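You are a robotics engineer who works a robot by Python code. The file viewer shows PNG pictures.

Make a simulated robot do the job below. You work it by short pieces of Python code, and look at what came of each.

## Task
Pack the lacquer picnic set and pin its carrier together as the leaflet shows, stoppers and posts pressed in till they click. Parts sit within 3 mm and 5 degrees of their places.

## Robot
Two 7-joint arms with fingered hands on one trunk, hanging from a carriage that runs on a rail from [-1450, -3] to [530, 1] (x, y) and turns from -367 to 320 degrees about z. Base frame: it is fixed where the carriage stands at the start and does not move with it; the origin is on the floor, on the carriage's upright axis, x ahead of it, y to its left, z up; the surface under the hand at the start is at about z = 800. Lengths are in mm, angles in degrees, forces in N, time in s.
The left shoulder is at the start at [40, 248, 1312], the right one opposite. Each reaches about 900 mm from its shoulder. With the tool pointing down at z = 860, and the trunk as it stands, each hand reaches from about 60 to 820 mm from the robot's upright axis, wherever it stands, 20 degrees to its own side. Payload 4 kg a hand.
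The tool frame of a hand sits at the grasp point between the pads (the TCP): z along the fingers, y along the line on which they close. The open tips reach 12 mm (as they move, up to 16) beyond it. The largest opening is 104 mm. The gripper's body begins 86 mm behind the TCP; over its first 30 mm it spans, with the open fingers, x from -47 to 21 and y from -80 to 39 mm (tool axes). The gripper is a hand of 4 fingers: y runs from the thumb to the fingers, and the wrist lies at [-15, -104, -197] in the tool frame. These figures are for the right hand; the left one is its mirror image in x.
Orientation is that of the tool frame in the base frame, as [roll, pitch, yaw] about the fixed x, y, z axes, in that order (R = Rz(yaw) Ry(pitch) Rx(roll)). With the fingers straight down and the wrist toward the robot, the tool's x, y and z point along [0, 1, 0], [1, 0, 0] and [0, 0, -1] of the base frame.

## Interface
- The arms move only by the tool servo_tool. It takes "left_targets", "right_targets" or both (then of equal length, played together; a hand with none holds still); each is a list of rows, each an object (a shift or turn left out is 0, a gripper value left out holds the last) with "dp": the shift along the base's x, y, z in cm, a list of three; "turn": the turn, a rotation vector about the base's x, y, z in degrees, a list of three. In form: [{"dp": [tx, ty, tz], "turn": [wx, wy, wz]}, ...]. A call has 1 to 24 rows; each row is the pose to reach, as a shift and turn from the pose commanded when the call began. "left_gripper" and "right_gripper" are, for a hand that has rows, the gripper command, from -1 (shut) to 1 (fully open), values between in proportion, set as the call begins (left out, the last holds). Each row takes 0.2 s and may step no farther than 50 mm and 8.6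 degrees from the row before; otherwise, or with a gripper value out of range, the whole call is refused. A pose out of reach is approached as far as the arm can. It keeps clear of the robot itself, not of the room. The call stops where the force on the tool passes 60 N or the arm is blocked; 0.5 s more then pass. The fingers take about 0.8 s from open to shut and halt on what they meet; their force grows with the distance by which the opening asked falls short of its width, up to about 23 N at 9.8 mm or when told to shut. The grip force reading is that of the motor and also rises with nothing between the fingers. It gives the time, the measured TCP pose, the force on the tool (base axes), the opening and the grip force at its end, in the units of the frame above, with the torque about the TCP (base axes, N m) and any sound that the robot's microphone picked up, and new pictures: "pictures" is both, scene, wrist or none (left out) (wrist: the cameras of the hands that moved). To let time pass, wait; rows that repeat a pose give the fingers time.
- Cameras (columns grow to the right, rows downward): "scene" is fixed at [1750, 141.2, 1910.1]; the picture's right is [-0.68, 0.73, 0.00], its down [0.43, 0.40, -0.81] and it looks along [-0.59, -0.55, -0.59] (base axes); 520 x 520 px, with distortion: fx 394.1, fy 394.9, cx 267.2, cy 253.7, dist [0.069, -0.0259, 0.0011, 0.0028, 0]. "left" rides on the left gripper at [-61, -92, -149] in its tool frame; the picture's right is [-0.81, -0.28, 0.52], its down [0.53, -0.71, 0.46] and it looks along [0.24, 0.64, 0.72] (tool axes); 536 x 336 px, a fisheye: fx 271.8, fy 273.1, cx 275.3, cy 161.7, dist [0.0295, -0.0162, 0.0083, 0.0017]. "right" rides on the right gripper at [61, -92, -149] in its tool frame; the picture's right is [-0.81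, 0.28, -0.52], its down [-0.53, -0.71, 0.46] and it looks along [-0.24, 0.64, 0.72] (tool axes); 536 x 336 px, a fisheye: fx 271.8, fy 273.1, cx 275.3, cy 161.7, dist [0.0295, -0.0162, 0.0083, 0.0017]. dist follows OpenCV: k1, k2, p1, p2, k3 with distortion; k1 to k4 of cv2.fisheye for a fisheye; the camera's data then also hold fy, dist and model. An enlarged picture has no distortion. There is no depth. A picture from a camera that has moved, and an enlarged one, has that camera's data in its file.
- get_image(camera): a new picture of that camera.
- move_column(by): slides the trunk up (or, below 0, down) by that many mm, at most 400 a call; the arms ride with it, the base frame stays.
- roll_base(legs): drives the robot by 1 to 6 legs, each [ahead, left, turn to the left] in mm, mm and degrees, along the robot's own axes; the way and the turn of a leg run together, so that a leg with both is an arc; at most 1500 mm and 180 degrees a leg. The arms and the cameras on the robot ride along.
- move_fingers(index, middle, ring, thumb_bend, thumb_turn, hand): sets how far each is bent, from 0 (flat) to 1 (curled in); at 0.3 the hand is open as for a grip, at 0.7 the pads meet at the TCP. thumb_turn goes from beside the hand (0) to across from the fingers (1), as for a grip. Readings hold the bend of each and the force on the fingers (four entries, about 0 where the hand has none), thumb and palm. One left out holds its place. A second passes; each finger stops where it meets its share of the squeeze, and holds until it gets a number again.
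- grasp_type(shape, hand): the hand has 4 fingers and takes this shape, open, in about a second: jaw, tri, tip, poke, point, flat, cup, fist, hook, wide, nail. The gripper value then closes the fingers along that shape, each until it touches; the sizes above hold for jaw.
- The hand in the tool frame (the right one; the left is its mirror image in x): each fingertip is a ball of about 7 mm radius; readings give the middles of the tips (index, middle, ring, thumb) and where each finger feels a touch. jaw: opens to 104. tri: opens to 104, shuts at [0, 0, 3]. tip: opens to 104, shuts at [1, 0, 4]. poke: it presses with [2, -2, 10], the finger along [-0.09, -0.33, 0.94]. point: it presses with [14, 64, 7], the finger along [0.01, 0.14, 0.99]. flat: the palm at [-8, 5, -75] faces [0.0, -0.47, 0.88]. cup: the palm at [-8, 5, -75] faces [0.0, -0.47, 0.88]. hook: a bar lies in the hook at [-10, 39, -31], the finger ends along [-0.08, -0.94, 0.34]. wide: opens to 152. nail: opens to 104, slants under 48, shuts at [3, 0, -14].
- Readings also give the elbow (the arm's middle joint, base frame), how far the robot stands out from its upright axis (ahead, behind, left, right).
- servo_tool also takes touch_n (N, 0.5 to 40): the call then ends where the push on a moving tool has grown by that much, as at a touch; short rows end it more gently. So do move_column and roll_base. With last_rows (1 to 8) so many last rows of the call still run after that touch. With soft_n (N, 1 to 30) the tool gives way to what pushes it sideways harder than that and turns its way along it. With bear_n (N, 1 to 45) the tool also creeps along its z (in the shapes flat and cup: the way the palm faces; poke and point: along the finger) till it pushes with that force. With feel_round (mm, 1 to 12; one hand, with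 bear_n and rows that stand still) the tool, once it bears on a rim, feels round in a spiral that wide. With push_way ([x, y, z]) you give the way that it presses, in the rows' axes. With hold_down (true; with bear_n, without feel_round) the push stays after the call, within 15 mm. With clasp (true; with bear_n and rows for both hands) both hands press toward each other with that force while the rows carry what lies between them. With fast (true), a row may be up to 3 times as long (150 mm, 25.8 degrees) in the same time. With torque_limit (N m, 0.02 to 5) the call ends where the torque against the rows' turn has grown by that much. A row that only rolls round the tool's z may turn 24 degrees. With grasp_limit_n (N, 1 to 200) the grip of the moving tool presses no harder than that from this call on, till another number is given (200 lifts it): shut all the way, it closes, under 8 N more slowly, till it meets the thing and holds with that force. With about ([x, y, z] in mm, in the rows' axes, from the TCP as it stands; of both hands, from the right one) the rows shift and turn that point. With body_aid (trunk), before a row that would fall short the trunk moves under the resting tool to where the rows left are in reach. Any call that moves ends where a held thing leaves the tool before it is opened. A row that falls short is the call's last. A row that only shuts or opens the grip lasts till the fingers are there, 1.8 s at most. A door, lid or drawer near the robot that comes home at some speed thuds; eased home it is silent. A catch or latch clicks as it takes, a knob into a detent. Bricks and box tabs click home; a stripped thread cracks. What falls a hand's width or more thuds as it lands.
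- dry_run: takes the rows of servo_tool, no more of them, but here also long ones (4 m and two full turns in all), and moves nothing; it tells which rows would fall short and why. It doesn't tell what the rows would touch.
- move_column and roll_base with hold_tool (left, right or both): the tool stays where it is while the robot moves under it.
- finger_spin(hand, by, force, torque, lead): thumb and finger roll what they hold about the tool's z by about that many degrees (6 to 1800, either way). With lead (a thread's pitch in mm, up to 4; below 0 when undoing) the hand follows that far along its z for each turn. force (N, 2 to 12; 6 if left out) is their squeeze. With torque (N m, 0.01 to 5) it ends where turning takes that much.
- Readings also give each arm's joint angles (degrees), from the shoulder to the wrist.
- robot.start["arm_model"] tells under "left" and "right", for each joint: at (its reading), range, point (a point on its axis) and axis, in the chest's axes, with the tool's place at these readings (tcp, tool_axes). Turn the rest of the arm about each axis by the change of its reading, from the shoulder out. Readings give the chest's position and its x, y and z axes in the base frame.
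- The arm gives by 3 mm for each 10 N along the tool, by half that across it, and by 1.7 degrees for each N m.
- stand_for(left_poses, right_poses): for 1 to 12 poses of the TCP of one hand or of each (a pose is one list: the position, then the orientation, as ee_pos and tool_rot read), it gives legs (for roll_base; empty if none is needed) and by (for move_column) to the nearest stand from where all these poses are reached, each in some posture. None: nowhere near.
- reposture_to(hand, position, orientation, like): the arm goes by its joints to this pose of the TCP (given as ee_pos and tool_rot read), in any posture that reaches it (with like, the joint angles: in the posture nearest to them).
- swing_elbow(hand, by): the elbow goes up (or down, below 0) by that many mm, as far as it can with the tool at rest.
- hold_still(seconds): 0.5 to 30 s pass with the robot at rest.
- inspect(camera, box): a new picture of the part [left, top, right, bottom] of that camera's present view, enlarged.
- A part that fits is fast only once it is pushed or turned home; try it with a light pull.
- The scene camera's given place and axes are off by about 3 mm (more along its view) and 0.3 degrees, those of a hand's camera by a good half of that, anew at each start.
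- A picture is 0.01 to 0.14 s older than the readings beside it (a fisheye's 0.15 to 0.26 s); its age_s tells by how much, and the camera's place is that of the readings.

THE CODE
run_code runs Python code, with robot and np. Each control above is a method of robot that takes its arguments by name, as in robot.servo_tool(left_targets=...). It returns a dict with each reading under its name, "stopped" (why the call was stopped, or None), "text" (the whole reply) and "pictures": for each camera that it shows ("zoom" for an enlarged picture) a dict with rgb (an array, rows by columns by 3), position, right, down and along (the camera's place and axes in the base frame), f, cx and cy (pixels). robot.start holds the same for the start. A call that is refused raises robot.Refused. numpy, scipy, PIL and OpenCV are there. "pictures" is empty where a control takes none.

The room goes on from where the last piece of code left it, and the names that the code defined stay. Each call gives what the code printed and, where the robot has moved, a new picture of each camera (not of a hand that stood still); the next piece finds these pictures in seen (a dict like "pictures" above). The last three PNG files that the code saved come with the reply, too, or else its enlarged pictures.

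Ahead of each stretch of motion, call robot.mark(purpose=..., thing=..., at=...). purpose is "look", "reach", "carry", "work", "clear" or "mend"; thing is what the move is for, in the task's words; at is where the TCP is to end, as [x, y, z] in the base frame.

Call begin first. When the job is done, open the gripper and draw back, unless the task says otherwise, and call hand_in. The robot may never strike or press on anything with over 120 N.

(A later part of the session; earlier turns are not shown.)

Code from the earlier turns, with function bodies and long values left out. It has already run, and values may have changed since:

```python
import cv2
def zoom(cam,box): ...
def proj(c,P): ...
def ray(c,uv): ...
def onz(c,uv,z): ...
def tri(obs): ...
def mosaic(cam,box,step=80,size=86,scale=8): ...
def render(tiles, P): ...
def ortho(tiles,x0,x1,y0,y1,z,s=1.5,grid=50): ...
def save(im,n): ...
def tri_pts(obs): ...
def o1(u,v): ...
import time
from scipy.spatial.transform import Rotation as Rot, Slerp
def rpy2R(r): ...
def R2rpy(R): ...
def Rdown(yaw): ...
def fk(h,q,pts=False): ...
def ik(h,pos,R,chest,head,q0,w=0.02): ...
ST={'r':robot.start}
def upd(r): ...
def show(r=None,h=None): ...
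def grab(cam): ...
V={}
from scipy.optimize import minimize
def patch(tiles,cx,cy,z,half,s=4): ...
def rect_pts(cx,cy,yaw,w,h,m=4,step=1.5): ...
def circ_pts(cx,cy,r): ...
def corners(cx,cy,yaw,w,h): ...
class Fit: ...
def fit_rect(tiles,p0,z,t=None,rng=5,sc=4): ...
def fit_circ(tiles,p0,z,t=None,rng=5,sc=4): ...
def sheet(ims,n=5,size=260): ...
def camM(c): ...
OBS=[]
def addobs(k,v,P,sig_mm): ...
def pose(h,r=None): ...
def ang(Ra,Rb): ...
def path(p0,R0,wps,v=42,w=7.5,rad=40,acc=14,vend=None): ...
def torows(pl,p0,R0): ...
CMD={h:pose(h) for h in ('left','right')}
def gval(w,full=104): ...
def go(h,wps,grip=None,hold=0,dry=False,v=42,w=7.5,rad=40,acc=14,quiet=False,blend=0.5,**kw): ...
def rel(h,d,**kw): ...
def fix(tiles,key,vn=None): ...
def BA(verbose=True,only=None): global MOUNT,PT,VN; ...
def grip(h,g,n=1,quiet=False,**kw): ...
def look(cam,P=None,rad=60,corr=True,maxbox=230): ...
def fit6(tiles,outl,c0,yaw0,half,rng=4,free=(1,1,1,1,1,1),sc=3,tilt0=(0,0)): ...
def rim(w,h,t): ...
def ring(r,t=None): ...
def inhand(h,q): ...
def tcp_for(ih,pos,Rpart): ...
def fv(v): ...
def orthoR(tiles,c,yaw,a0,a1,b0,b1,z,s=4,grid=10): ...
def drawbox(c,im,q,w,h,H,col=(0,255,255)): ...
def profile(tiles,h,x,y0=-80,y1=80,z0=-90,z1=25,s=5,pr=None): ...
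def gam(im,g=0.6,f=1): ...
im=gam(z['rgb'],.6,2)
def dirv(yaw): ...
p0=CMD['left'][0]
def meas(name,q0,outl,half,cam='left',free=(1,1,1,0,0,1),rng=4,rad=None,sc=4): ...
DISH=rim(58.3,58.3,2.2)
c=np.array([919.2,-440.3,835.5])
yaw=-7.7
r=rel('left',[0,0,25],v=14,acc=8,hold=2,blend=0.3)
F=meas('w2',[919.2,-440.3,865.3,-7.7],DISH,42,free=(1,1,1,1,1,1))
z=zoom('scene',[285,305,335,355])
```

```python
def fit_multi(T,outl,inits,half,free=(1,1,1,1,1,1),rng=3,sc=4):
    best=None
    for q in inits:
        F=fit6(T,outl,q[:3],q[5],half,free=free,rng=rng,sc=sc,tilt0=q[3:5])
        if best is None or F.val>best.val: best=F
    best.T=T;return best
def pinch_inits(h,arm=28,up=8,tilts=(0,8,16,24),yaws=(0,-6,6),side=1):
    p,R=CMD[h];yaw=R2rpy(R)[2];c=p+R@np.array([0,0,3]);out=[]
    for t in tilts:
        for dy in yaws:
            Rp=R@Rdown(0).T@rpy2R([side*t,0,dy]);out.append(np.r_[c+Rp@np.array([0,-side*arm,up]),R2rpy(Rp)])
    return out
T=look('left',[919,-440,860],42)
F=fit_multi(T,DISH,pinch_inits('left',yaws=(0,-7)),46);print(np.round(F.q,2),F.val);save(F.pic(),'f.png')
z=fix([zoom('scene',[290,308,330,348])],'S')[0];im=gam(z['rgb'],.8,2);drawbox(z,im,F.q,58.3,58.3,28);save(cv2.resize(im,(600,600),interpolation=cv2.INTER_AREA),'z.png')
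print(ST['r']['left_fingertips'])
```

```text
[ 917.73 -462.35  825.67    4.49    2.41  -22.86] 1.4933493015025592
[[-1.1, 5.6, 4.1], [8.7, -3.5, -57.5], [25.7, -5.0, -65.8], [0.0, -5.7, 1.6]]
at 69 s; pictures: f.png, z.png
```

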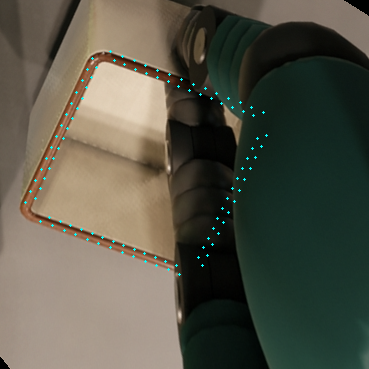

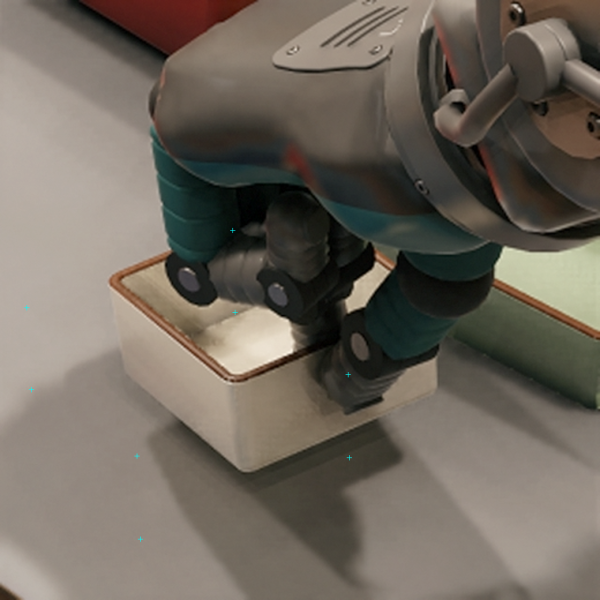

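```python
def fitN(TT,outl,inits,half,free=(1,1,1,1,1,1),sc=4,prior=None,sigs=(1.6,0.8,0.4),soff=True,keep=3):
    """joint fit in several views; the scene view gets a small free offset"""
    q0=np.array(inits[0],float);free=np.array(free,bool);nf=free.sum()
    isS=[T[0]['position'][2]>1800 for T in TT];soff=soff and any(isS) and not all(isS)
    def outs(q,C,z,off):
        R=rpy2R(q[3:]);out=[]
        for P,N,dz in outl:
            W=np.c_[P,np.full(len(P),dz)]@R.T+q[:3];t=(z-C[2])/(W[:,2]-C[2])
            out.append(((C+(W-C)*t[:,None])[:,:2]+off,N@R[:2,:2].T))
        return out
    cands=[(np.array(q,float),np.zeros(2)) for q in inits]
    for si,sg in enumerate(sigs):
        Fs=[Fit(T,q0[0],q0[1],q0[2],half,sc,sg) for T in TT];new=[]
        for q,o in cands:
            def un(p):
                qq=q.copy();qq[free]=p[:nf];return qq,(p[nf:] if soff else np.zeros(2))
            def cost(p):
                qq,oo=un(p);s=0
                for F,T,S in zip(Fs,TT,isS): s+=sum(F.score(*a) for a in outs(qq,T[0]['position'],F.z,oo if S else 0))
                s*= (sg/0.4)**0.35
                if soff: s-=0.02*np.sum(oo**2)
                if prior: s-=prior(qq)
                return -s
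            p=np.r_[q[free],o] if soff else q[free];st=np.r_[np.array([1,1,1,2,2,2])[free],[.6,.6] if soff else []]*sg*1.5
            for rep in range(2):
                res=minimize(cost,p,method='Nelder-Mead',options=dict(initial_simplex=np.vstack([p,p+np.diag(st)]),xatol=0.04,fatol=2e-4,maxfev=500));p=res.x
            new.append((res.fun,*un(p)))
        new.sort(key=lambda a:a[0]);cands=[(a[1],a[2]) for a in new[:keep if si==0 else 1]]
    q,o=cands[0];ims=[]
    for F,T,S in zip(Fs,TT,isS):
        F.p=0;F.fn=(lambda p,T=T,F=F,S=S:outs(q,T[0]['position'],F.z,o if S else 0));ims.append(F.pic())
    return q,o,-new[0][0],np.hstack(ims)
TS=look('scene',[919,-440,860],45)
t0=time.time()
q,o,val,im=fitN([T,TS],DISH,[pinch_inits('left',tilts=(12,),yaws=(-8,))[0]]+pinch_inits('left',tilts=(4,20),yaws=(-4,-12)),50);print(np.round(q,2),o,val,time.time()-t0);save(im,'f.png')
```

```text
[ 914.45 -440.39  855.3    15.75    1.03  -19.2 ] [-0.66328994 -1.48015998] 2.721994981723938 11.198325634002686
at 69 s; pictures: f.png
```

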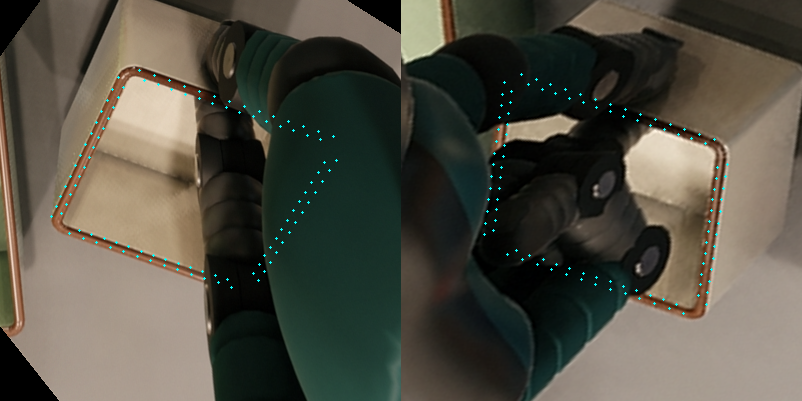

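```python
ih=inhand('left',q)
CT=np.array([469.3,-326.3,0]);TY=-3.75
def slot(i,j,z,d=30.7): return CT+i*d*dirv(TY)+j*d*dirv(TY+90)+[0,0,z]
pt,Rt=tcp_for(ih,slot(-1,-1,922),rpy2R([0,0,TY]));print(pt,R2rpy(Rt))
p0=CMD['left'][0]
r=go('left',[([p0[0]-20,p0[1]+5,925],None),(pt+[40,0,22],Rt),(pt,None)],v=38,acc=10,hold=2,blend=0.3);print(r['left_fingertips'])
T=look('left',CT+[-10,-5,895],80);TS=look('scene',CT+[-10,-5,895],80,maxbox=90)
TIER=rim(132,132,4)
qT,o,val,im1=fitN([T,TS],TIER,[np.r_[CT[:2],884,0,0,TY]],82,free=(1,1,1,0,0,1),sc=3,sigs=(0.8,0.4));print(np.round(qT,2),o,val)
q,o,val,im=fitN([T,TS],DISH,[np.r_[slot(-1,-1,922),t,0,TY] for t in (0,5)],50);print(np.round(q,2),o,val);save(im,'f.png');save(im1,'f1.png')
```

```text
[ 438.30534919 -325.55274655  918.94185305] [164.33199619   2.17447562   7.56814888]
stopped: None clock 72.9
left pos [439.4, -325.0, 917.2] rot [164.7, 2.2, 7.6] F [0.1, -0.4, -0.8] T [0.02, -0.02, -0.02] w 0.0 ff [15.8, 0.0, 0.1, 0.0, 15.8, 0.0] q [-6.0, -1.0, -66.0, 111.0, -53.0, -85.0, 63.0]
left_touch [[-1.1, 0.4, 3.2], None, None, [-1.1, -1.0, 3.4]]
[[-1.1, 5.6, 4.1], [9.6, -1.5, -58.0], [24.7, -4.5, -65.2], [0.0, -5.7, 1.6]]
[ 468.26 -325.97  882.89    0.      0.     -3.64] [ 1.68918347 -1.35205024] 4.18622014301105
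[ 437.14 -354.57  919.55    0.7     0.41    0.11] [ 0.19699637 -0.26098527] 2.9402961490070894
at 73 s; pictures: scene, left, f.png, f1.png
```

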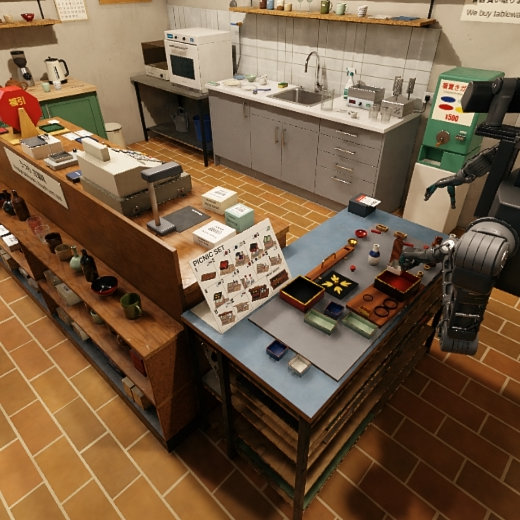

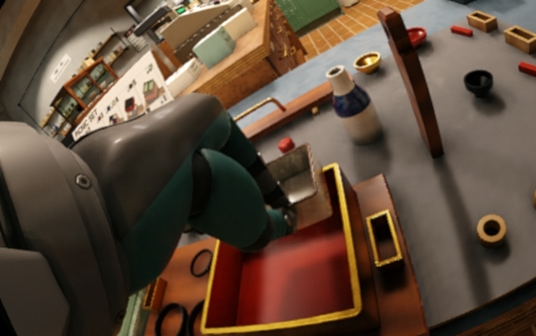

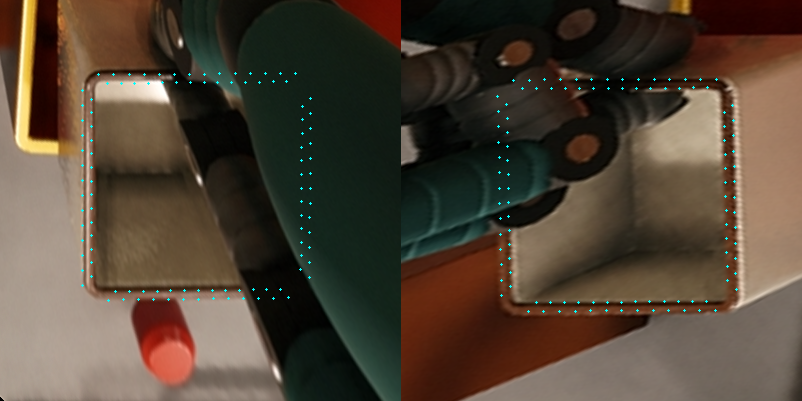

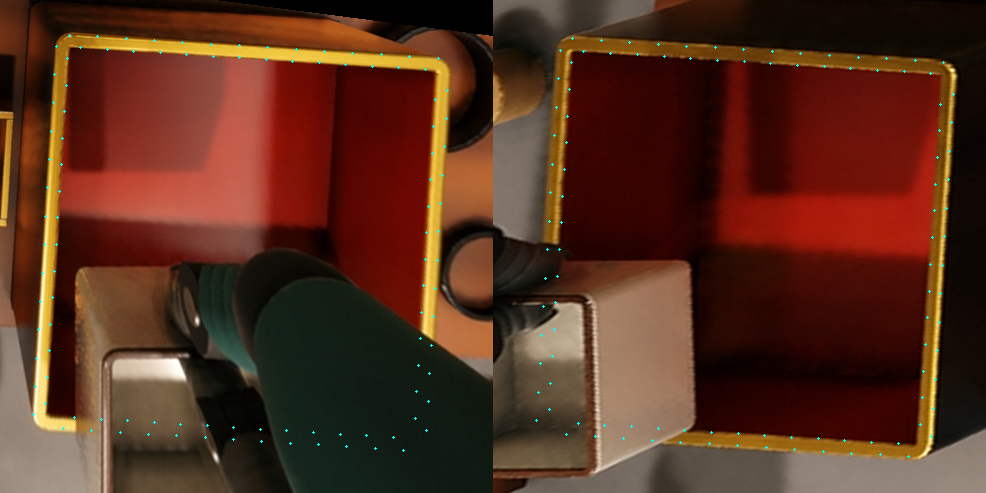

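```python
CT=np.array([468.4,-326.0,0]);TY=-3.68
ih=inhand('left',q)
pt,Rt=tcp_for(ih,slot(-1,-1,914,30.5),rpy2R([0,0,TY]))
r=go('left',[(pt,Rt),(pt+[0,0,-40],None)],v=12,acc=6,rad=3,blend=0.2,quiet=True);show(r,'left')
if np.linalg.norm(r['left_force'])<2.5:
    r=rel('left',[0,0,-13],v=3,acc=3,touch_n=2)
p,R=pose('left');print('rim now',np.round(p+R@ih[0],1))
```

```text
stopped: None clock 74.3
left pos [439.6, -326.1, 872.0] rot [163.4, 1.7, 4.1] F [-0.4, -0.3, -1.1] T [0.03, -0.01, -0.03] w 0.0 ff [15.8, 0.0, 0.1, 0.0, 15.7, 0.2] q [-6.0, 2.0, -66.0, 106.0, -53.0, -78.0, 67.0]
left_touch [[-0.8, 1.1, 2.6], None, None, [-1.5, -0.7, 2.4]]
!! short by [ 0.8 -0.2  7.6] 0.4
stopped: stopped in row 4 (left hand): the force on the tool changed by as much as was asked; the commanded pose now lies on the row's line, as far along as the tool got clock 75.7
left pos [440.3, -325.8, 867.0] rot [163.4, 1.7, 4.1] F [0.4, 0.3, 0.1] T [0.03, 0.01, -0.02] w 0.0 ff [15.7, 0.1, 0.0, 0.1, 15.8, 0.1] q [-6.0, 2.0, -66.0, 106.0, -53.0, -78.0, 68.0]
left_touch [[-1.6, 1.5, 3.5], None, None, [-0.9, -1.0, 4.2]]
rim now [ 437.  -354.8  868.6]
at 76 s; pictures: scene, left
```

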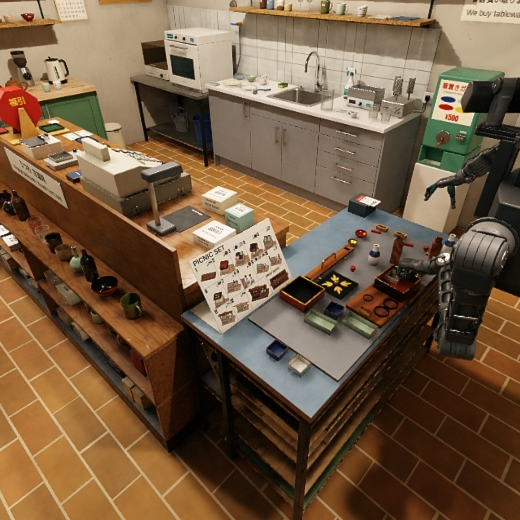

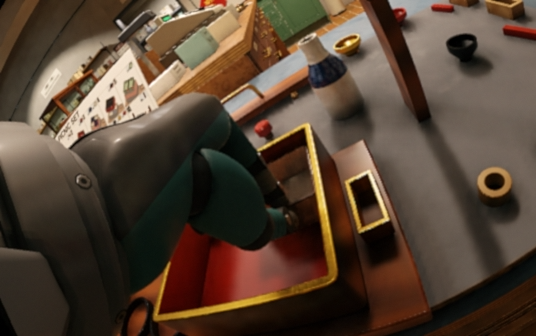

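```python
robot.mark(purpose='clear',thing='white dish',at=[500,-345,935])
r=grip('left',gval(14),quiet=True)
p0=CMD['left'][0]
r=go('left',[(p0+[0,3,35],None),([500,-345,935],Rdown(-20))],v=34,hold=2,blend=0.3,rad=20)
T=look('left',CT+[0,0,875],75)
F=fit6(T,TIER,[*CT[:2],883],TY,82,free=(1,1,1,0,0,1));print('tier',np.round(F.q,2));qT=F.q
def inslot(q,qT): 
    d=np.array(q[:3])-qT[:3];return np.round([d@dirv(qT[5]),d@dirv(qT[5]+90),d[2],(q[5]-qT[5]+45)%90-45],1)
F=fit6(T,DISH,slot(-1,-1,868.6),TY,42,free=(1,1,1,0,0,1),sc=4);print('dish',np.round(F.q,2),inslot(F.q,qT))
save(orthoR(T,CT,TY,-80,80,-80,80,868.6,4),'o.png')
ch=np.array(r['chest position']);qn=r['left_joint angles']
for n,p,y in (('NW',slot(-1,1,866),41.3),('SE',slot(1,-1,866),-138.7),('NE',slot(1,1,866),-48.7),('b1',[750,-438,838],50),('b1',[750,-438,838],-40),('b2',[1042,-476,826],-42),('b2',[1042,-476,826],48)):
    qq,e=ik('left',p,Rdown(y),ch,-87.8,qn);print(n,y,np.round(qq),round(e,1))
go('left',[(slot(-1,1,920),Rdown(41.3)),(slot(-1,1,866),None)],dry=True)
go('left',[(slot(1,-1,920),Rdown(-138.7)),(slot(1,-1,866),None)],dry=True)
```

```text
stopped: None clock 78.9
left pos [497.2, -345.7, 935.9] rot [-179.8, 0.3, -20.1] F [-0.4, 0.1, -0.2] T [0.0, -0.02, 0.03] w 16.2 ff [0.0, 0.0, 0.0, 0.0, 0.0, 0.1] q [6.0, 12.0, -55.0, 125.0, -8.0, -88.0, 34.0]
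tier [ 470.82 -326.39  883.16    0.      0.     -3.52]
dish [ 440.95 -354.73  871.07    0.      0.     -1.11] [-28.1 -30.1 -12.1   2.4]
NW 41.3 [  -2.  -12.  -64.   96.  -45. -109.   90.] 0.0
SE -138.7 [  24.    4.  -44.   86.   58. -102.  -88.] 0.0
NE -48.7 [  6.  26. -59. 123.   9. -67.  15.] 0.0
b1 50 [ -1.  13. -27. 109. -25. -92.  73.] 0.0
b1 -40 [  4.  46. -31. 110.  46. -50.  -9.] 0.0
b2 -42 [  9.  34.  14.  70.  64. -75. -71.] 0.0
b2 48 [ -2.  32.   1.  94.   4. -67.  52.] 0.0
every row is in reach
left fingertips at the last pose, as now bent (base frame): [[449.0, -305.0, 862.0], [444.0, -284.0, 913.0], [454.0, -271.0, 922.0], [430.0, -282.0, 863.0]]
every row is in reach
left fingertips at the last pose, as now bent (base frame): [[488.0, -346.0, 862.0], [493.0, -367.0, 913.0], [483.0, -380.0, 922.0], [507.0, -369.0, 863.0]]
at 79 s; pictures: scene, left, o.png
```

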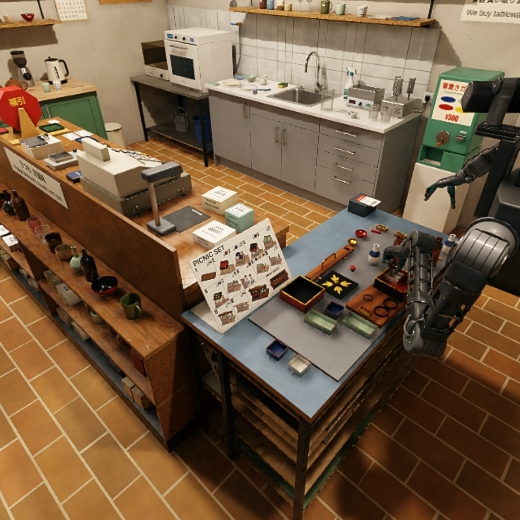

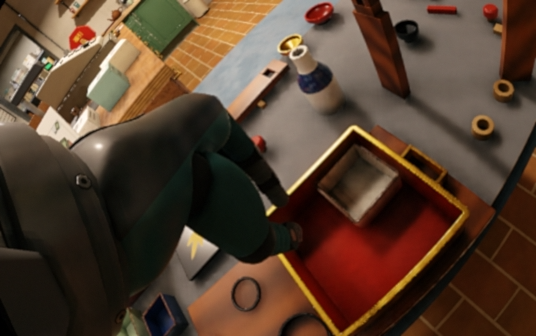

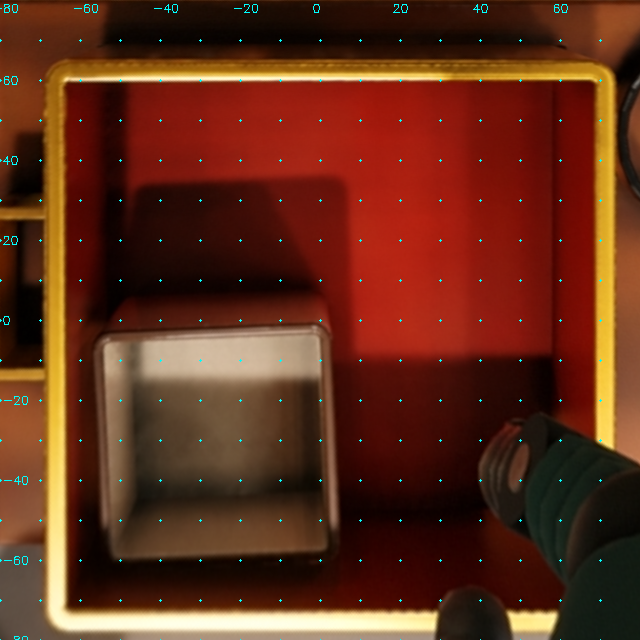

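```python
robot.mark(purpose='reach',thing='blue dish',at=[750.5,-437,837.5])
r=go('left',[([700,-425,935],Rdown(40)),([750.5,-437,878],Rdown(50.3))],grip=gval(22),hold=2,blend=0.3,rad=50)
T=look('left',[750.7,-438,840],42);TS=look('scene',[750.7,-438,840],45)
F=fit6(T,DISH,[750.7,-438,840.3],5.3,42,free=(1,1,0,0,0,1),sc=4);print(np.round(F.q,2),F.val);save(F.pic(),'f.png')
p,R=pose('left');print(np.round(R.T@(T[0]['position']-CMD['left'][0]),1),CMD['left'][0])
```

```text
stopped: None clock 81.8
left pos [749.2, -435.9, 876.4] rot [-179.8, 0.0, 50.4] F [-1.0, 0.1, -0.4] T [0.01, 0.02, -0.02] w 22.4 ff [0.0, 0.0, 0.0, 0.0, 0.0, 0.1] q [-1.0, 11.0, -25.0, 115.0, -26.0, -98.0, 68.0]
[ 749.62 -438.85  840.3     0.      0.      5.4 ] 1.9365622026747835
[ -60.2  -92.  -149.8] [ 750.11 -436.67  877.52]
at 82 s; pictures: scene, left, f.png
```

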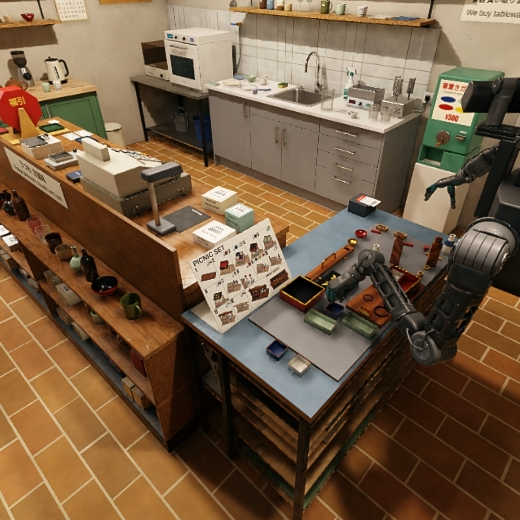

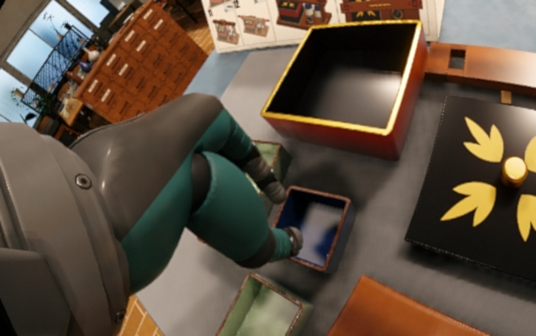

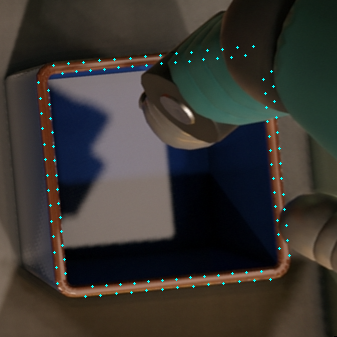

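```python
def handeye(h):
    s=-1 if h=='left' else 1
    al=np.array([-s*0.2435,0.6425,0.7265]);ri=np.array([-0.8107,s*0.2765,-s*0.5163]);al/=np.linalg.norm(al);ri-=al*(al@ri);ri/=np.linalg.norm(ri)
    return np.array([s*61.6,-91.7,-150.1]),np.array([ri,np.cross(al,ri),al])
def recam(T,h,pr=None):
    p,R=pr or CMD[h];t,M=handeye(h);M=M@R.T
    return [{**c,'position':p+R@t,'right':M[0],'down':M[1],'along':M[2]} for c in T]
_look=look
def look(cam,P=None,rad=60,corr=True,maxbox=230):
    T=_look(cam,P,rad,False,maxbox)
    if cam!='scene':
        T2=recam(T,cam);d=T2[0]['position']-T[0]['position'];a=ang(camM(T[0]),camM(T2[0]))
        if np.linalg.norm(d)>3 or a>0.6: print('cam differs from CMD',np.round(d,1),round(a,2))
        T=T2
    return fix(T,cam[0].upper()) if corr else T
F=fit6(fix(recam(_look('left',[750,-438,840],42,False),'left'),'L'),DISH,[750.7,-438,840.3],5.3,42,free=(1,1,0,0,0,1),sc=4);print(np.round(F.q,2))
c=F.q[:3].copy();c[2]=837.6;c-=1.5*dirv(50.4-90)
r=go('left',[(c,Rdown(50.4))],v=20,acc=10,blend=0.2,quiet=True)
r=grip('left',gval(48));print(r['left_mean force'])
```

```text
[ 749.5  -439.59  840.3     0.      0.      5.52]
stopped: None clock 85.5
left pos [748.3, -439.5, 838.2] rot [-179.6, 0.2, 50.1] F [-0.1, 0.5, 4.6] T [0.07, 0.12, 0.07] w 52.1 ff [25.8, 0.0, 0.0, 0.0, 24.5, 0.1] q [-2.0, 12.0, -26.0, 109.0, -26.0, -92.0, 72.0]
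left_touch [[-0.5, 32.1, 0.9], None, None, [0.2, -33.5, -0.3]]
 tips [[-1.4, 23.8, 3.9], [8.7, -4.5, -46.8], [25.4, -7.0, -56.0], [0.2, -25.6, 2.7]] gf 2.3
[0.31, 0.14, 1.99]
at 86 s; pictures: scene, left, 414_zoom.png
```

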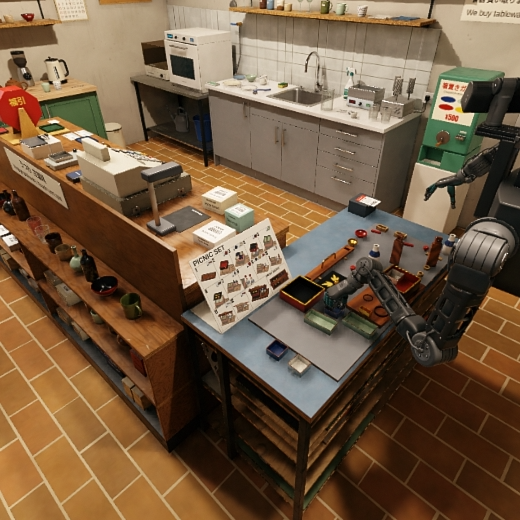

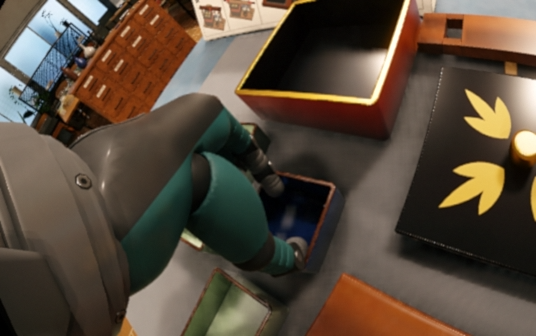

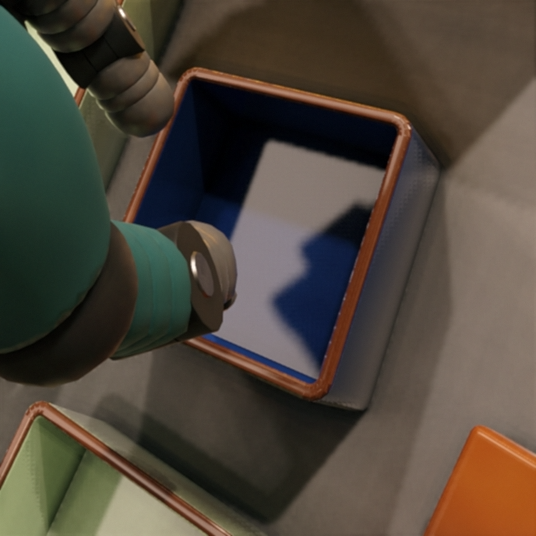

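```python
robot.mark(purpose='carry',thing='blue dish',at=[440,-293.5,866])
r=rel('left',[0,0,22],v=12,acc=6,hold=2,blend=0.2);print(r['left_mean force'],r['left_fingertips'])
T=look('left',[749.5,-439.5,861],42);TS=look('scene',[749.5,-439.5,861],45)
q,o,val,im=fitN([T,TS],DISH,[np.r_[749.5,-439.5,861,0,0,5.5]],50);print(np.round(q,2),o,val);save(im,'f.png')
ih=inhand('left',q);print(np.round(ih[0],1))
```

```text
stopped: None clock 86.7
left pos [747.9, -438.0, 861.3] rot [-179.6, 0.0, 50.2] F [-0.4, -0.1, 0.7] T [0.05, 0.04, -0.01] w 46.7 ff [0.0, 0.0, 0.0, 0.0, 0.0, 0.0] q [-1.0, 12.0, -26.0, 112.0, -26.0, -95.0, 70.0]
[0.73, -0.02, 0.07] [[0.4, 31.0, 4.5], [8.2, -3.7, -47.2], [25.1, -7.0, -54.7], [-0.1, -32.1, 3.0]]
[ 747.63 -445.85  871.65    3.86   -0.8    18.67] [-0.1125548  0.3000032] 1.5907950134786322
[ -6.1   4.4 -11.6]
at 87 s; pictures: scene, left, f.png
```

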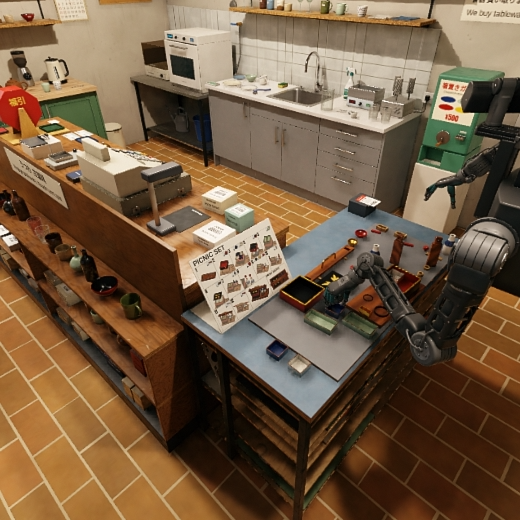

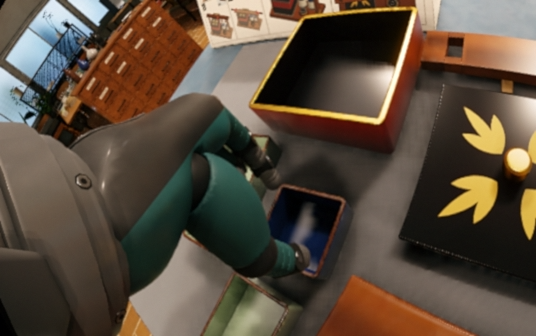

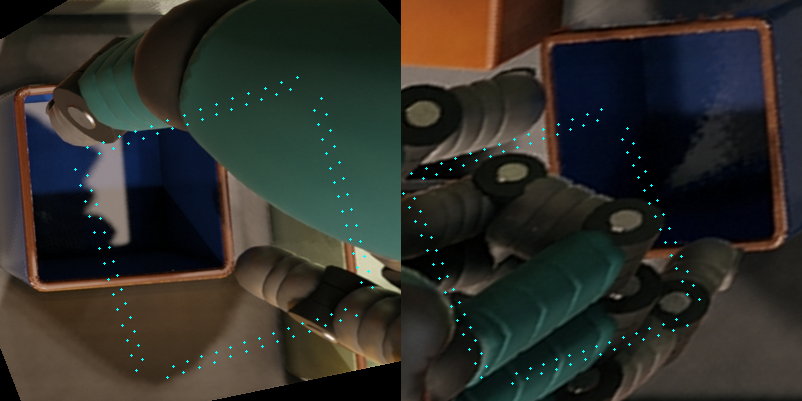

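```python
robot.mark(purpose='mend',thing='blue dish',at=[747,-413,836])
q,o,val,im=fitN([T,TS],DISH,[np.r_[749.5,-439.5,840.3,0,0,5.5]],50,free=(1,1,0,0,0,1));print(np.round(q,2),o,val)
yaw=q[5];c=q[:3]+26*dirv(yaw+90);c[2]=836.3
r=go('left',[(c+[0,0,26],Rdown(yaw))],grip=gval(13),blend=0.2,quiet=True)
r=go('left',[(c,None)],v=14,acc=8,blend=0.2)
if np.linalg.norm(r['left_force'])<2.5:
    r=grip('left',-1,grasp_limit_n=16)
    robot.mark(purpose='carry',thing='blue dish',at=[468,-295,867])
    r=rel('left',[0,0,42],v=18,acc=8,hold=2,blend=0.2);print(r['left_mean force'],r['left_fingertips'])
    P=q[:3]+[0,0,35];T=look('left',P,42);TS=look('scene',P,45)
    q,o,val,im=fitN([T,TS],DISH,[pinch_inits('left',tilts=(14,),yaws=(-8,))[0]]+pinch_inits('left',tilts=(5,20),yaws=(0,-12)),50);print(np.round(q,2),o,val);save(im,'f.png')
```

```text
[ 743.55 -436.15  840.3     0.      0.      4.47] [1.66726835 0.09671716] 3.36556915720733
stopped: None clock 89.8
left pos [742.5, -410.4, 836.7] rot [-179.8, -0.1, 4.4] F [-0.3, 0.7, -0.5] T [-0.03, -0.02, -0.04] w 12.9 ff [0.0, 0.0, 0.0, 0.0, 0.1, 0.0] q [-9.0, 32.0, -27.0, 120.0, -0.0, -67.0, 43.0]
stopped: None clock 90.9
left pos [742.5, -410.6, 837.0] rot [-179.8, -0.1, 4.4] F [0.1, 0.5, 0.1] T [-0.01, 0.0, 0.0] w 1.0 ff [12.4, 0.1, 0.0, 0.0, 12.3, 0.0] q [-9.0, 32.0, -27.0, 120.0, -0.0, -67.0, 43.0]
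left_touch [[-2.5, 1.5, 3.8], None, None, [-1.4, -2.3, 1.8]]
 tips [[-2.1, 5.5, 4.2], [9.7, -3.8, -49.4], [24.8, -7.0, -58.4], [-0.5, -7.7, 2.3]] gf 16.3
stopped: None clock 92.5
left pos [742.2, -409.9, 877.4] rot [-179.8, -0.1, 4.4] F [-0.3, 0.2, -1.2] T [0.02, 0.0, 0.02] w 0.5 ff [14.5, 0.1, 0.0, 0.1, 14.2, 0.0] q [-7.0, 34.0, -26.0, 126.0, 3.0, -73.0, 42.0]
left_touch [[-1.3, 1.0, 2.9], None, None, [-0.6, -2.3, 2.3]]
[-0.2, 0.16, -0.24] [[-2.1, 5.5, 4.2], [9.0, -2.6, -57.6], [25.2, -3.8, -65.8], [1.4, -6.5, 2.1]]
[ 738.37 -438.96  875.15   12.74    0.7    -8.04] [0.26594173 0.1026433 ] 3.166741918855543
at 93 s; pictures: scene, left, f.png
```

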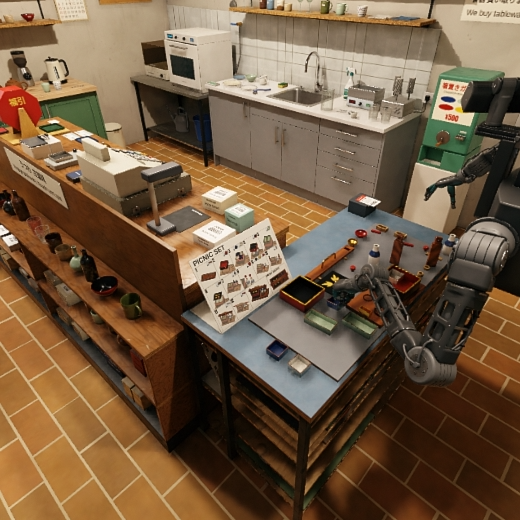

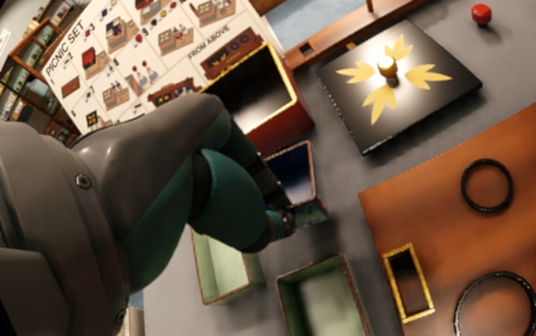

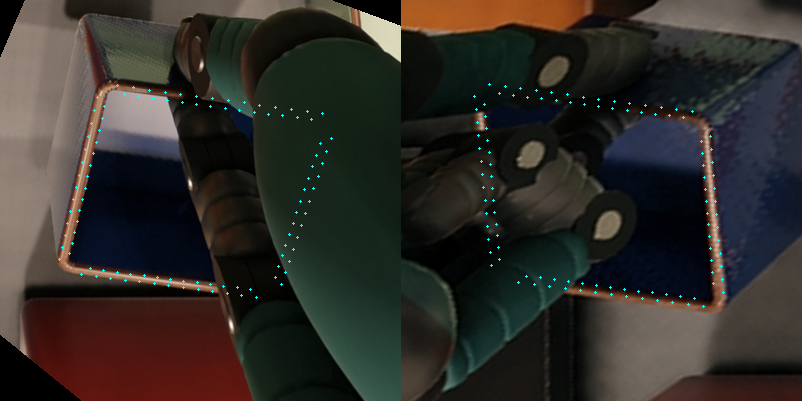

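```python
ih=inhand('left',q);ih_b1=ih
CT=np.array([469.3,-326.2,0])
pt,Rt=tcp_for(ih,slot(-1,1,921),rpy2R([0,0,TY-90]));print(pt,R2rpy(Rt))
p0=CMD['left'][0]
Rm=Slerp([0,1],Rot.from_matrix([CMD['left'][1],Rt]))(0.2).as_matrix()
r=go('left',[([p0[0]-20,p0[1]+8,930],Rm),(pt+[35,0,18],Rt),(pt,None)],v=38,acc=10,hold=2,blend=0.2);print(r['left_fingertips'],r['left_elbow'])
def held_fit(h,ih,outl,half,TT,sp=0.8,sa=4,pv=(0,0,3)):
    p,R=CMD[h];q0=np.r_[p+R@ih[0],R2rpy(R@ih[1])];W=p+R@np.array(pv);loc=rpy2R(q0[3:]).T@(W-q0[:3])
    def prior(q):
        return 0.03*(np.sum((q[:3]+rpy2R(q[3:])@loc-W)**2)/sp**2+np.sum((q[3:]-q0[3:])**2)/sa**2)
    return fitN(TT,outl,[q0],half,prior=prior,sigs=(1.2,0.7,0.4))
T=look('left',CT+[-10,5,895],80);TS=look('scene',CT+[-10,-5,895],80,maxbox=90)
F=fit6(T,TIER,[*CT[:2],883],TY,82,free=(1,1,0,0,0,1));print('tier',np.round(F.q,2));qT=F.q;save(F.pic(),'f1.png')
q,o,val,im=held_fit('left',ih,DISH,50,[T,TS]);print(np.round(q,2),o,val,inslot(q,qT));save(im,'f.png')
F=fit6(T,DISH,slot(-1,-1,869)+[2,0,0],TY+2.5,42,free=(1,1,0,0,0,1),sc=4);print('SW',inslot(F.q,qT));save(F.pic(),'f2.png')
```

```text
[ 469.54049432 -294.79970825  917.56186359] [167.4778737    2.02189569 -81.35877113]
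stopped: None clock 96.3
left pos [471.0, -296.9, 917.6] rot [167.7, 2.0, -81.4] F [-0.6, 0.6, 0.3] T [0.0, -0.05, 0.01] w 0.7 ff [15.5, 0.1, 0.1, 0.1, 15.6, 0.1] q [16.0, 30.0, -57.0, 122.0, 49.0, -57.0, -21.0]
left_touch [[-0.3, 1.6, 2.6], None, None, [-0.2, -1.3, 3.0]]
[[-2.1, 5.5, 4.2], [8.5, -2.1, -59.1], [25.2, -3.8, -65.8], [-0.1, -6.2, 1.8]] [919.6, -122.3, 1032.8]
tier [ 470.73 -324.77  883.      0.      0.     -3.37]
[ 440.74 -295.02  920.36    1.43    1.21  -91.73] [-0.12907143  0.4835853 ] 2.0495243385494772 [-31.7  27.9  37.4   1.6]
SW [-29.  -32.  -14.    3.9]
at 96 s; pictures: scene, left, f1.png, f.png, f2.png
```

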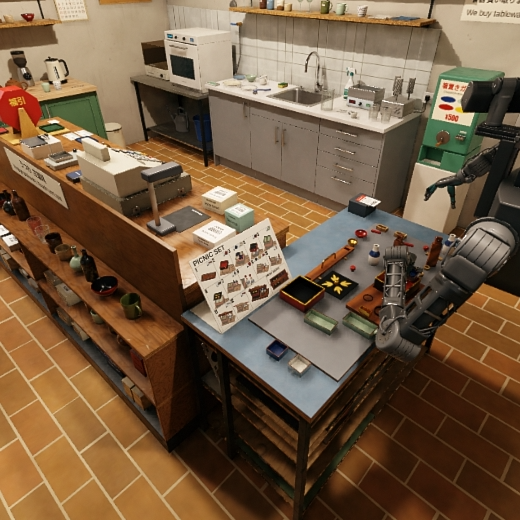

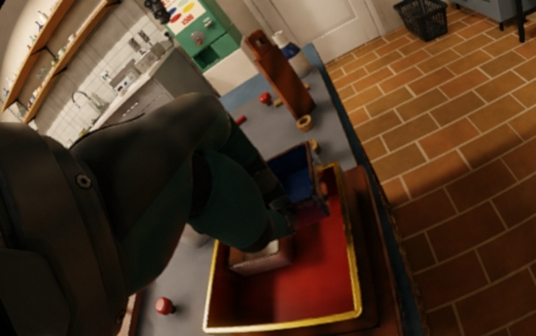

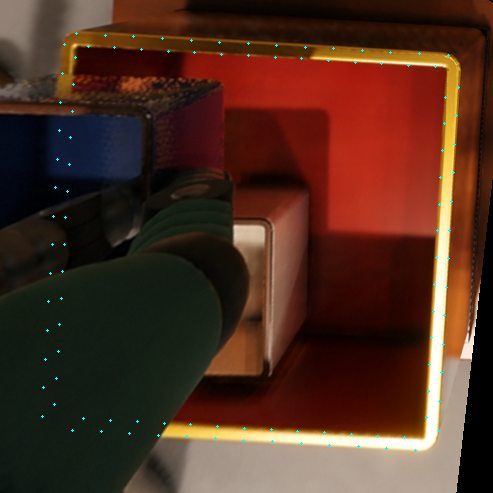

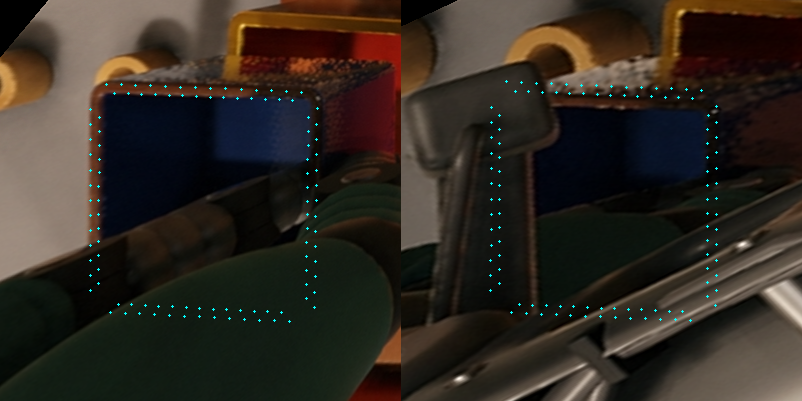

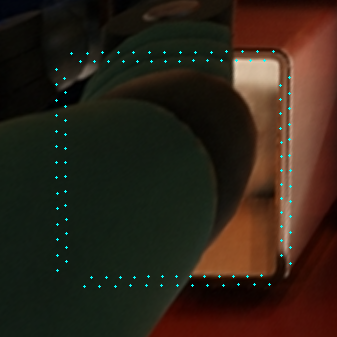

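```python
def lower_part(h,q,target,Rpart,zfree,zend,touch=2,v=12):
    ih=inhand(h,q);z0=min(q[2],zfree+45)
    pt,Rt=tcp_for(ih,[target[0],target[1],z0-4],Rpart)
    r=go(h,[(pt,Rt)],v=8,acc=6,blend=0.1,quiet=True)
    r=go(h,[(pt+[0,0,zfree-(z0-4)],None)],v=5,acc=5,blend=0.1,quiet=True,touch_n=touch+1)
    if not r['stopped']: r=rel(h,[0,0,zend-zfree],v=2.5,acc=2.5,touch_n=touch,quiet=True)
    show(r,h);p,R=pose(h);print('part now',np.round(p+R@ih[0],1));return r
def slotq(qT,a,b): return qT[:3]+a*dirv(qT[5])+b*dirv(qT[5]+90)
r=lower_part('left',q,slotq(qT,-30.7,31),rpy2R([0,0,qT[5]-90-0.5]),874,864)
```

```text
stopped: stopped in row 4 (left hand): the force on the tool changed by as much as was asked; the commanded pose now lies on the row's line, as far along as the tool got clock 100.6
left pos [470.8, -292.4, 865.8] rot [165.6, 1.0, -83.4] F [0.3, 0.2, 0.8] T [-0.03, -0.06, 0.01] w 0.6 ff [15.3, 0.0, 0.1, 0.0, 15.5, 0.1] q [14.0, 30.0, -60.0, 115.0, 52.0, -48.0, -31.0]
left_touch [[-0.9, 1.9, 3.0], None, None, [-0.6, -1.5, 2.6]]
part now [ 441.8 -291.1  869.5]
at 101 s; pictures: scene, left
```

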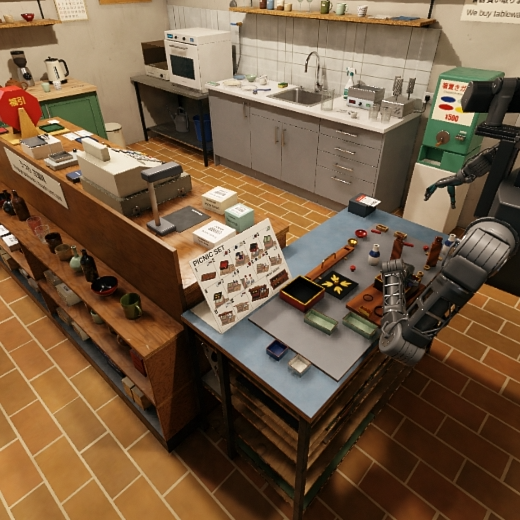

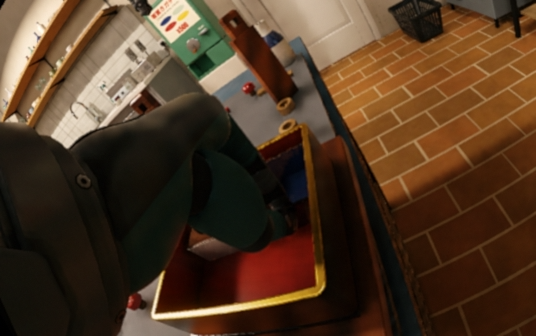

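```python
robot.mark(purpose='clear',thing='blue dish',at=[472,-372,915])
r=grip('left',gval(14),quiet=True)
p0=CMD['left'][0]
r=go('left',[(p0+[2,0,36],None),([474,-378,922],Rdown(TY-90))],v=30,hold=2,blend=0.2,rad=18)
def survey(cam,slots,zT=883,zD=869,outl=None,name='o.png',half=42):
    T=look(cam,CT+[0,0,zT-8],78)
    F=fit6(T,TIER,[*CT[:2],zT],TY,82,free=(1,1,1,0,0,1));print('tier',np.round(F.q,2));qT=F.q;res={}
    for k,(a,b) in slots.items():
        P=slotq(qT,a,b);P[2]=qT[2]+zD-zT
        F=fit6(T,outl or DISH,P,qT[5],half,free=(1,1,0,0,0,1),sc=4,rng=3);res[k]=inslot(F.q,qT);print(k,res[k],round(F.val,2))
    save(gam(orthoR(T,qT,qT[5],-76,76,-76,76,qT[2]+zD-zT,5),.7),name);return qT,res,T
qT,res,T=survey('left',{'SW':(-29,-31),'NW':(-30.7,31)})
```

```text
stopped: None clock 103.6
left pos [473.3, -379.0, 922.9] rot [180.0, 0.4, -93.9] F [0.7, -0.3, 0.3] T [-0.02, 0.02, -0.04] w 16.5 ff [0.1, 0.0, 0.0, 0.0, 0.1, 0.0] q [35.0, 20.0, -60.0, 104.0, 61.0, -72.0, -33.0]
tier [ 472.24 -326.23  882.98    0.      0.     -3.34]
SW [-29.5 -30.  -14.    1.9] 2.04
NW [-31.8  31.4 -14.    1.2] 1.8
at 104 s; pictures: scene, left, o.png
```

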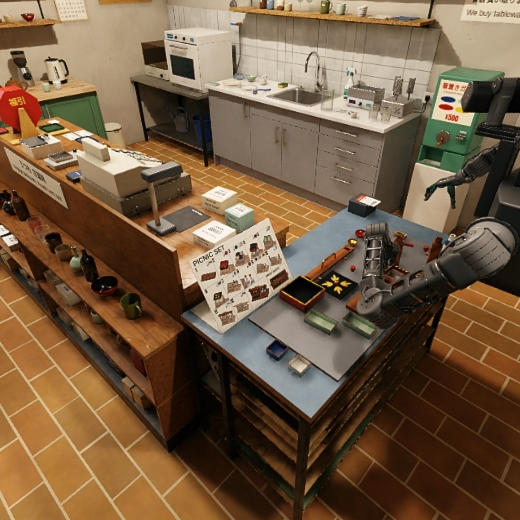

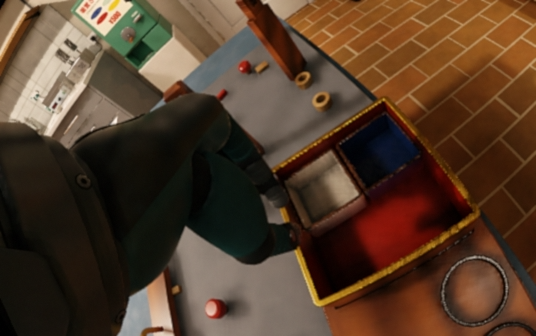

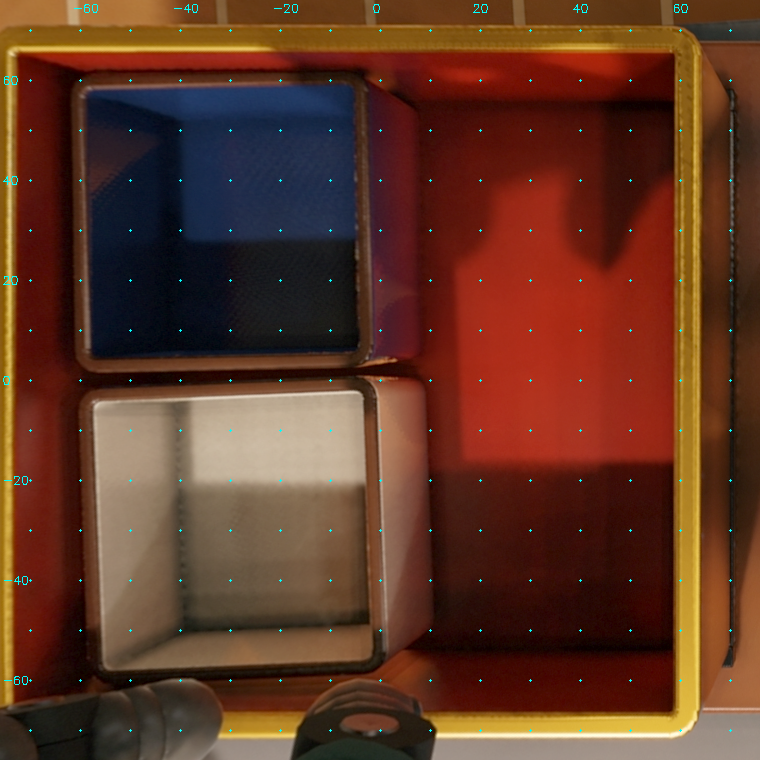

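```python
def unfix(c,key):
    m=MOUNT[key];M0=Rot.from_rotvec(np.radians(m[3:])).as_matrix().T@camM(c)
    return {**c,'position':c['position']-M0.T@m[:3],'right':M0[0],'down':M0[1],'along':M0[2]}
NV=[100]
def logobs(T,key,items,sig=0.3):
    NV[0]+=1;v=key+str(NV[0]);V[v]=[unfix(c,key) for c in T];c=T[0]
    for k,P in items.items():
        d=np.array(P[:3],float)-c['position'];L=np.linalg.norm(d);OBS.append((k,v,camM(c)@d/L,sig/L,np.array(P[:3],float)))
    return v
def rectobs(n,q,w,h): 
    cs=corners(q[0],q[1],q[5],w,h);return {n+str(i):np.r_[cs[i],q[2]] for i in range(4)}
logobs(T,'L',rectobs('TA',qT,132,132))
robot.mark(purpose='mend',thing='white dish',at=[461,-363,866])
def at(qT,a,b,z): P=slotq(qT,a,b);P[2]=z;return P
r=go('left',[(at(qT,-3,-37,895),None),(at(qT,-3,-37,866.5),None)],v=16,acc=8,rad=8,blend=0.1,quiet=True)
r=go('left',[(at(qT,-9.8,-37,866.5),None)],v=2.2,acc=2.2,hold=2,blend=0.1,touch_n=3)
T=look('left',at(qT,-20,-10,872),60)
save(gam(orthoR(T,qT,qT[5],-76,76,-76,76,871,5),.7),'o.png')
```

```text
stopped: None clock 106.4
left pos [461.3, -362.3, 865.9] rot [-180.0, 0.3, -93.8] F [0.5, -0.2, -0.2] T [-0.02, -0.01, -0.02] w 16.5 ff [0.0, 0.0, 0.0, 0.0, 0.2, 0.0] q [31.0, 19.0, -64.0, 100.0, 57.0, -66.0, -36.0]
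at 106 s; pictures: scene, left, o.png
```

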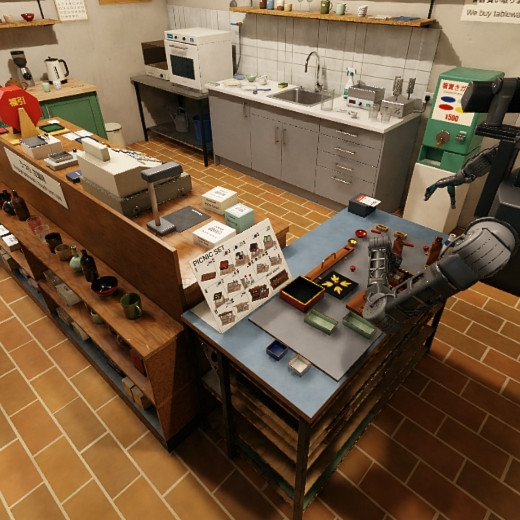

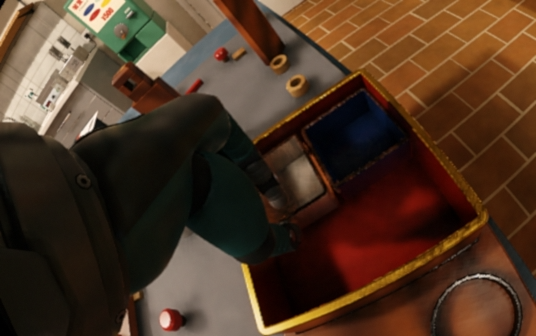

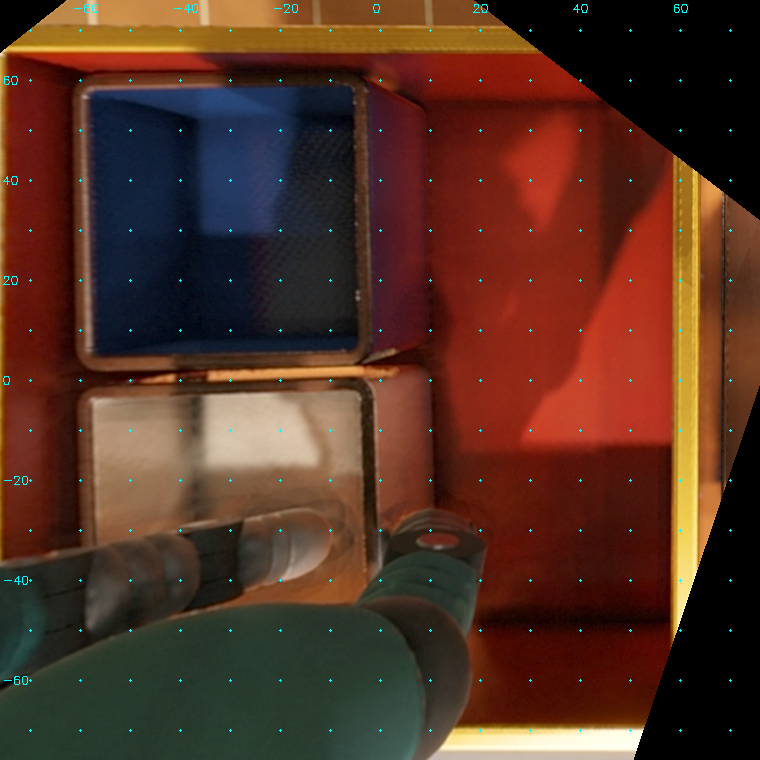

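```python
r=go('left',[(at(qT,-11.4,-37,866.5),None)],v=1,acc=2,hold=2,blend=0.0,touch_n=3)
T=look('left',at(qT,-20,-10,872),60)
for k,(a,b) in {'SW':(-30,-30),'NW':(-31.5,31.5)}.items():
    F=fit6(T,DISH,at(qT,a,b,871),qT[5],42,free=(1,1,0,0,0,1),sc=4,rng=2);print(k,inslot(F.q,qT))
save(gam(orthoR(T,qT,qT[5],-76,30,-60,70,871,5),.7),'o.png')
```

```text
stopped: None clock 107.4
left pos [459.8, -362.4, 866.6] rot [-180.0, 0.3, -93.8] F [-0.5, 0.0, 0.3] T [0.02, 0.04, 0.01] w 16.3 ff [0.1, 0.0, 0.1, 0.0, 0.2, 0.0] q [31.0, 19.0, -64.0, 100.0, 57.0, -66.0, -36.0]
SW [-31.6 -29.5 -12.    1.9]
NW [-31.7  29.2 -12.    1.4]
at 107 s; pictures: scene, o.png
```

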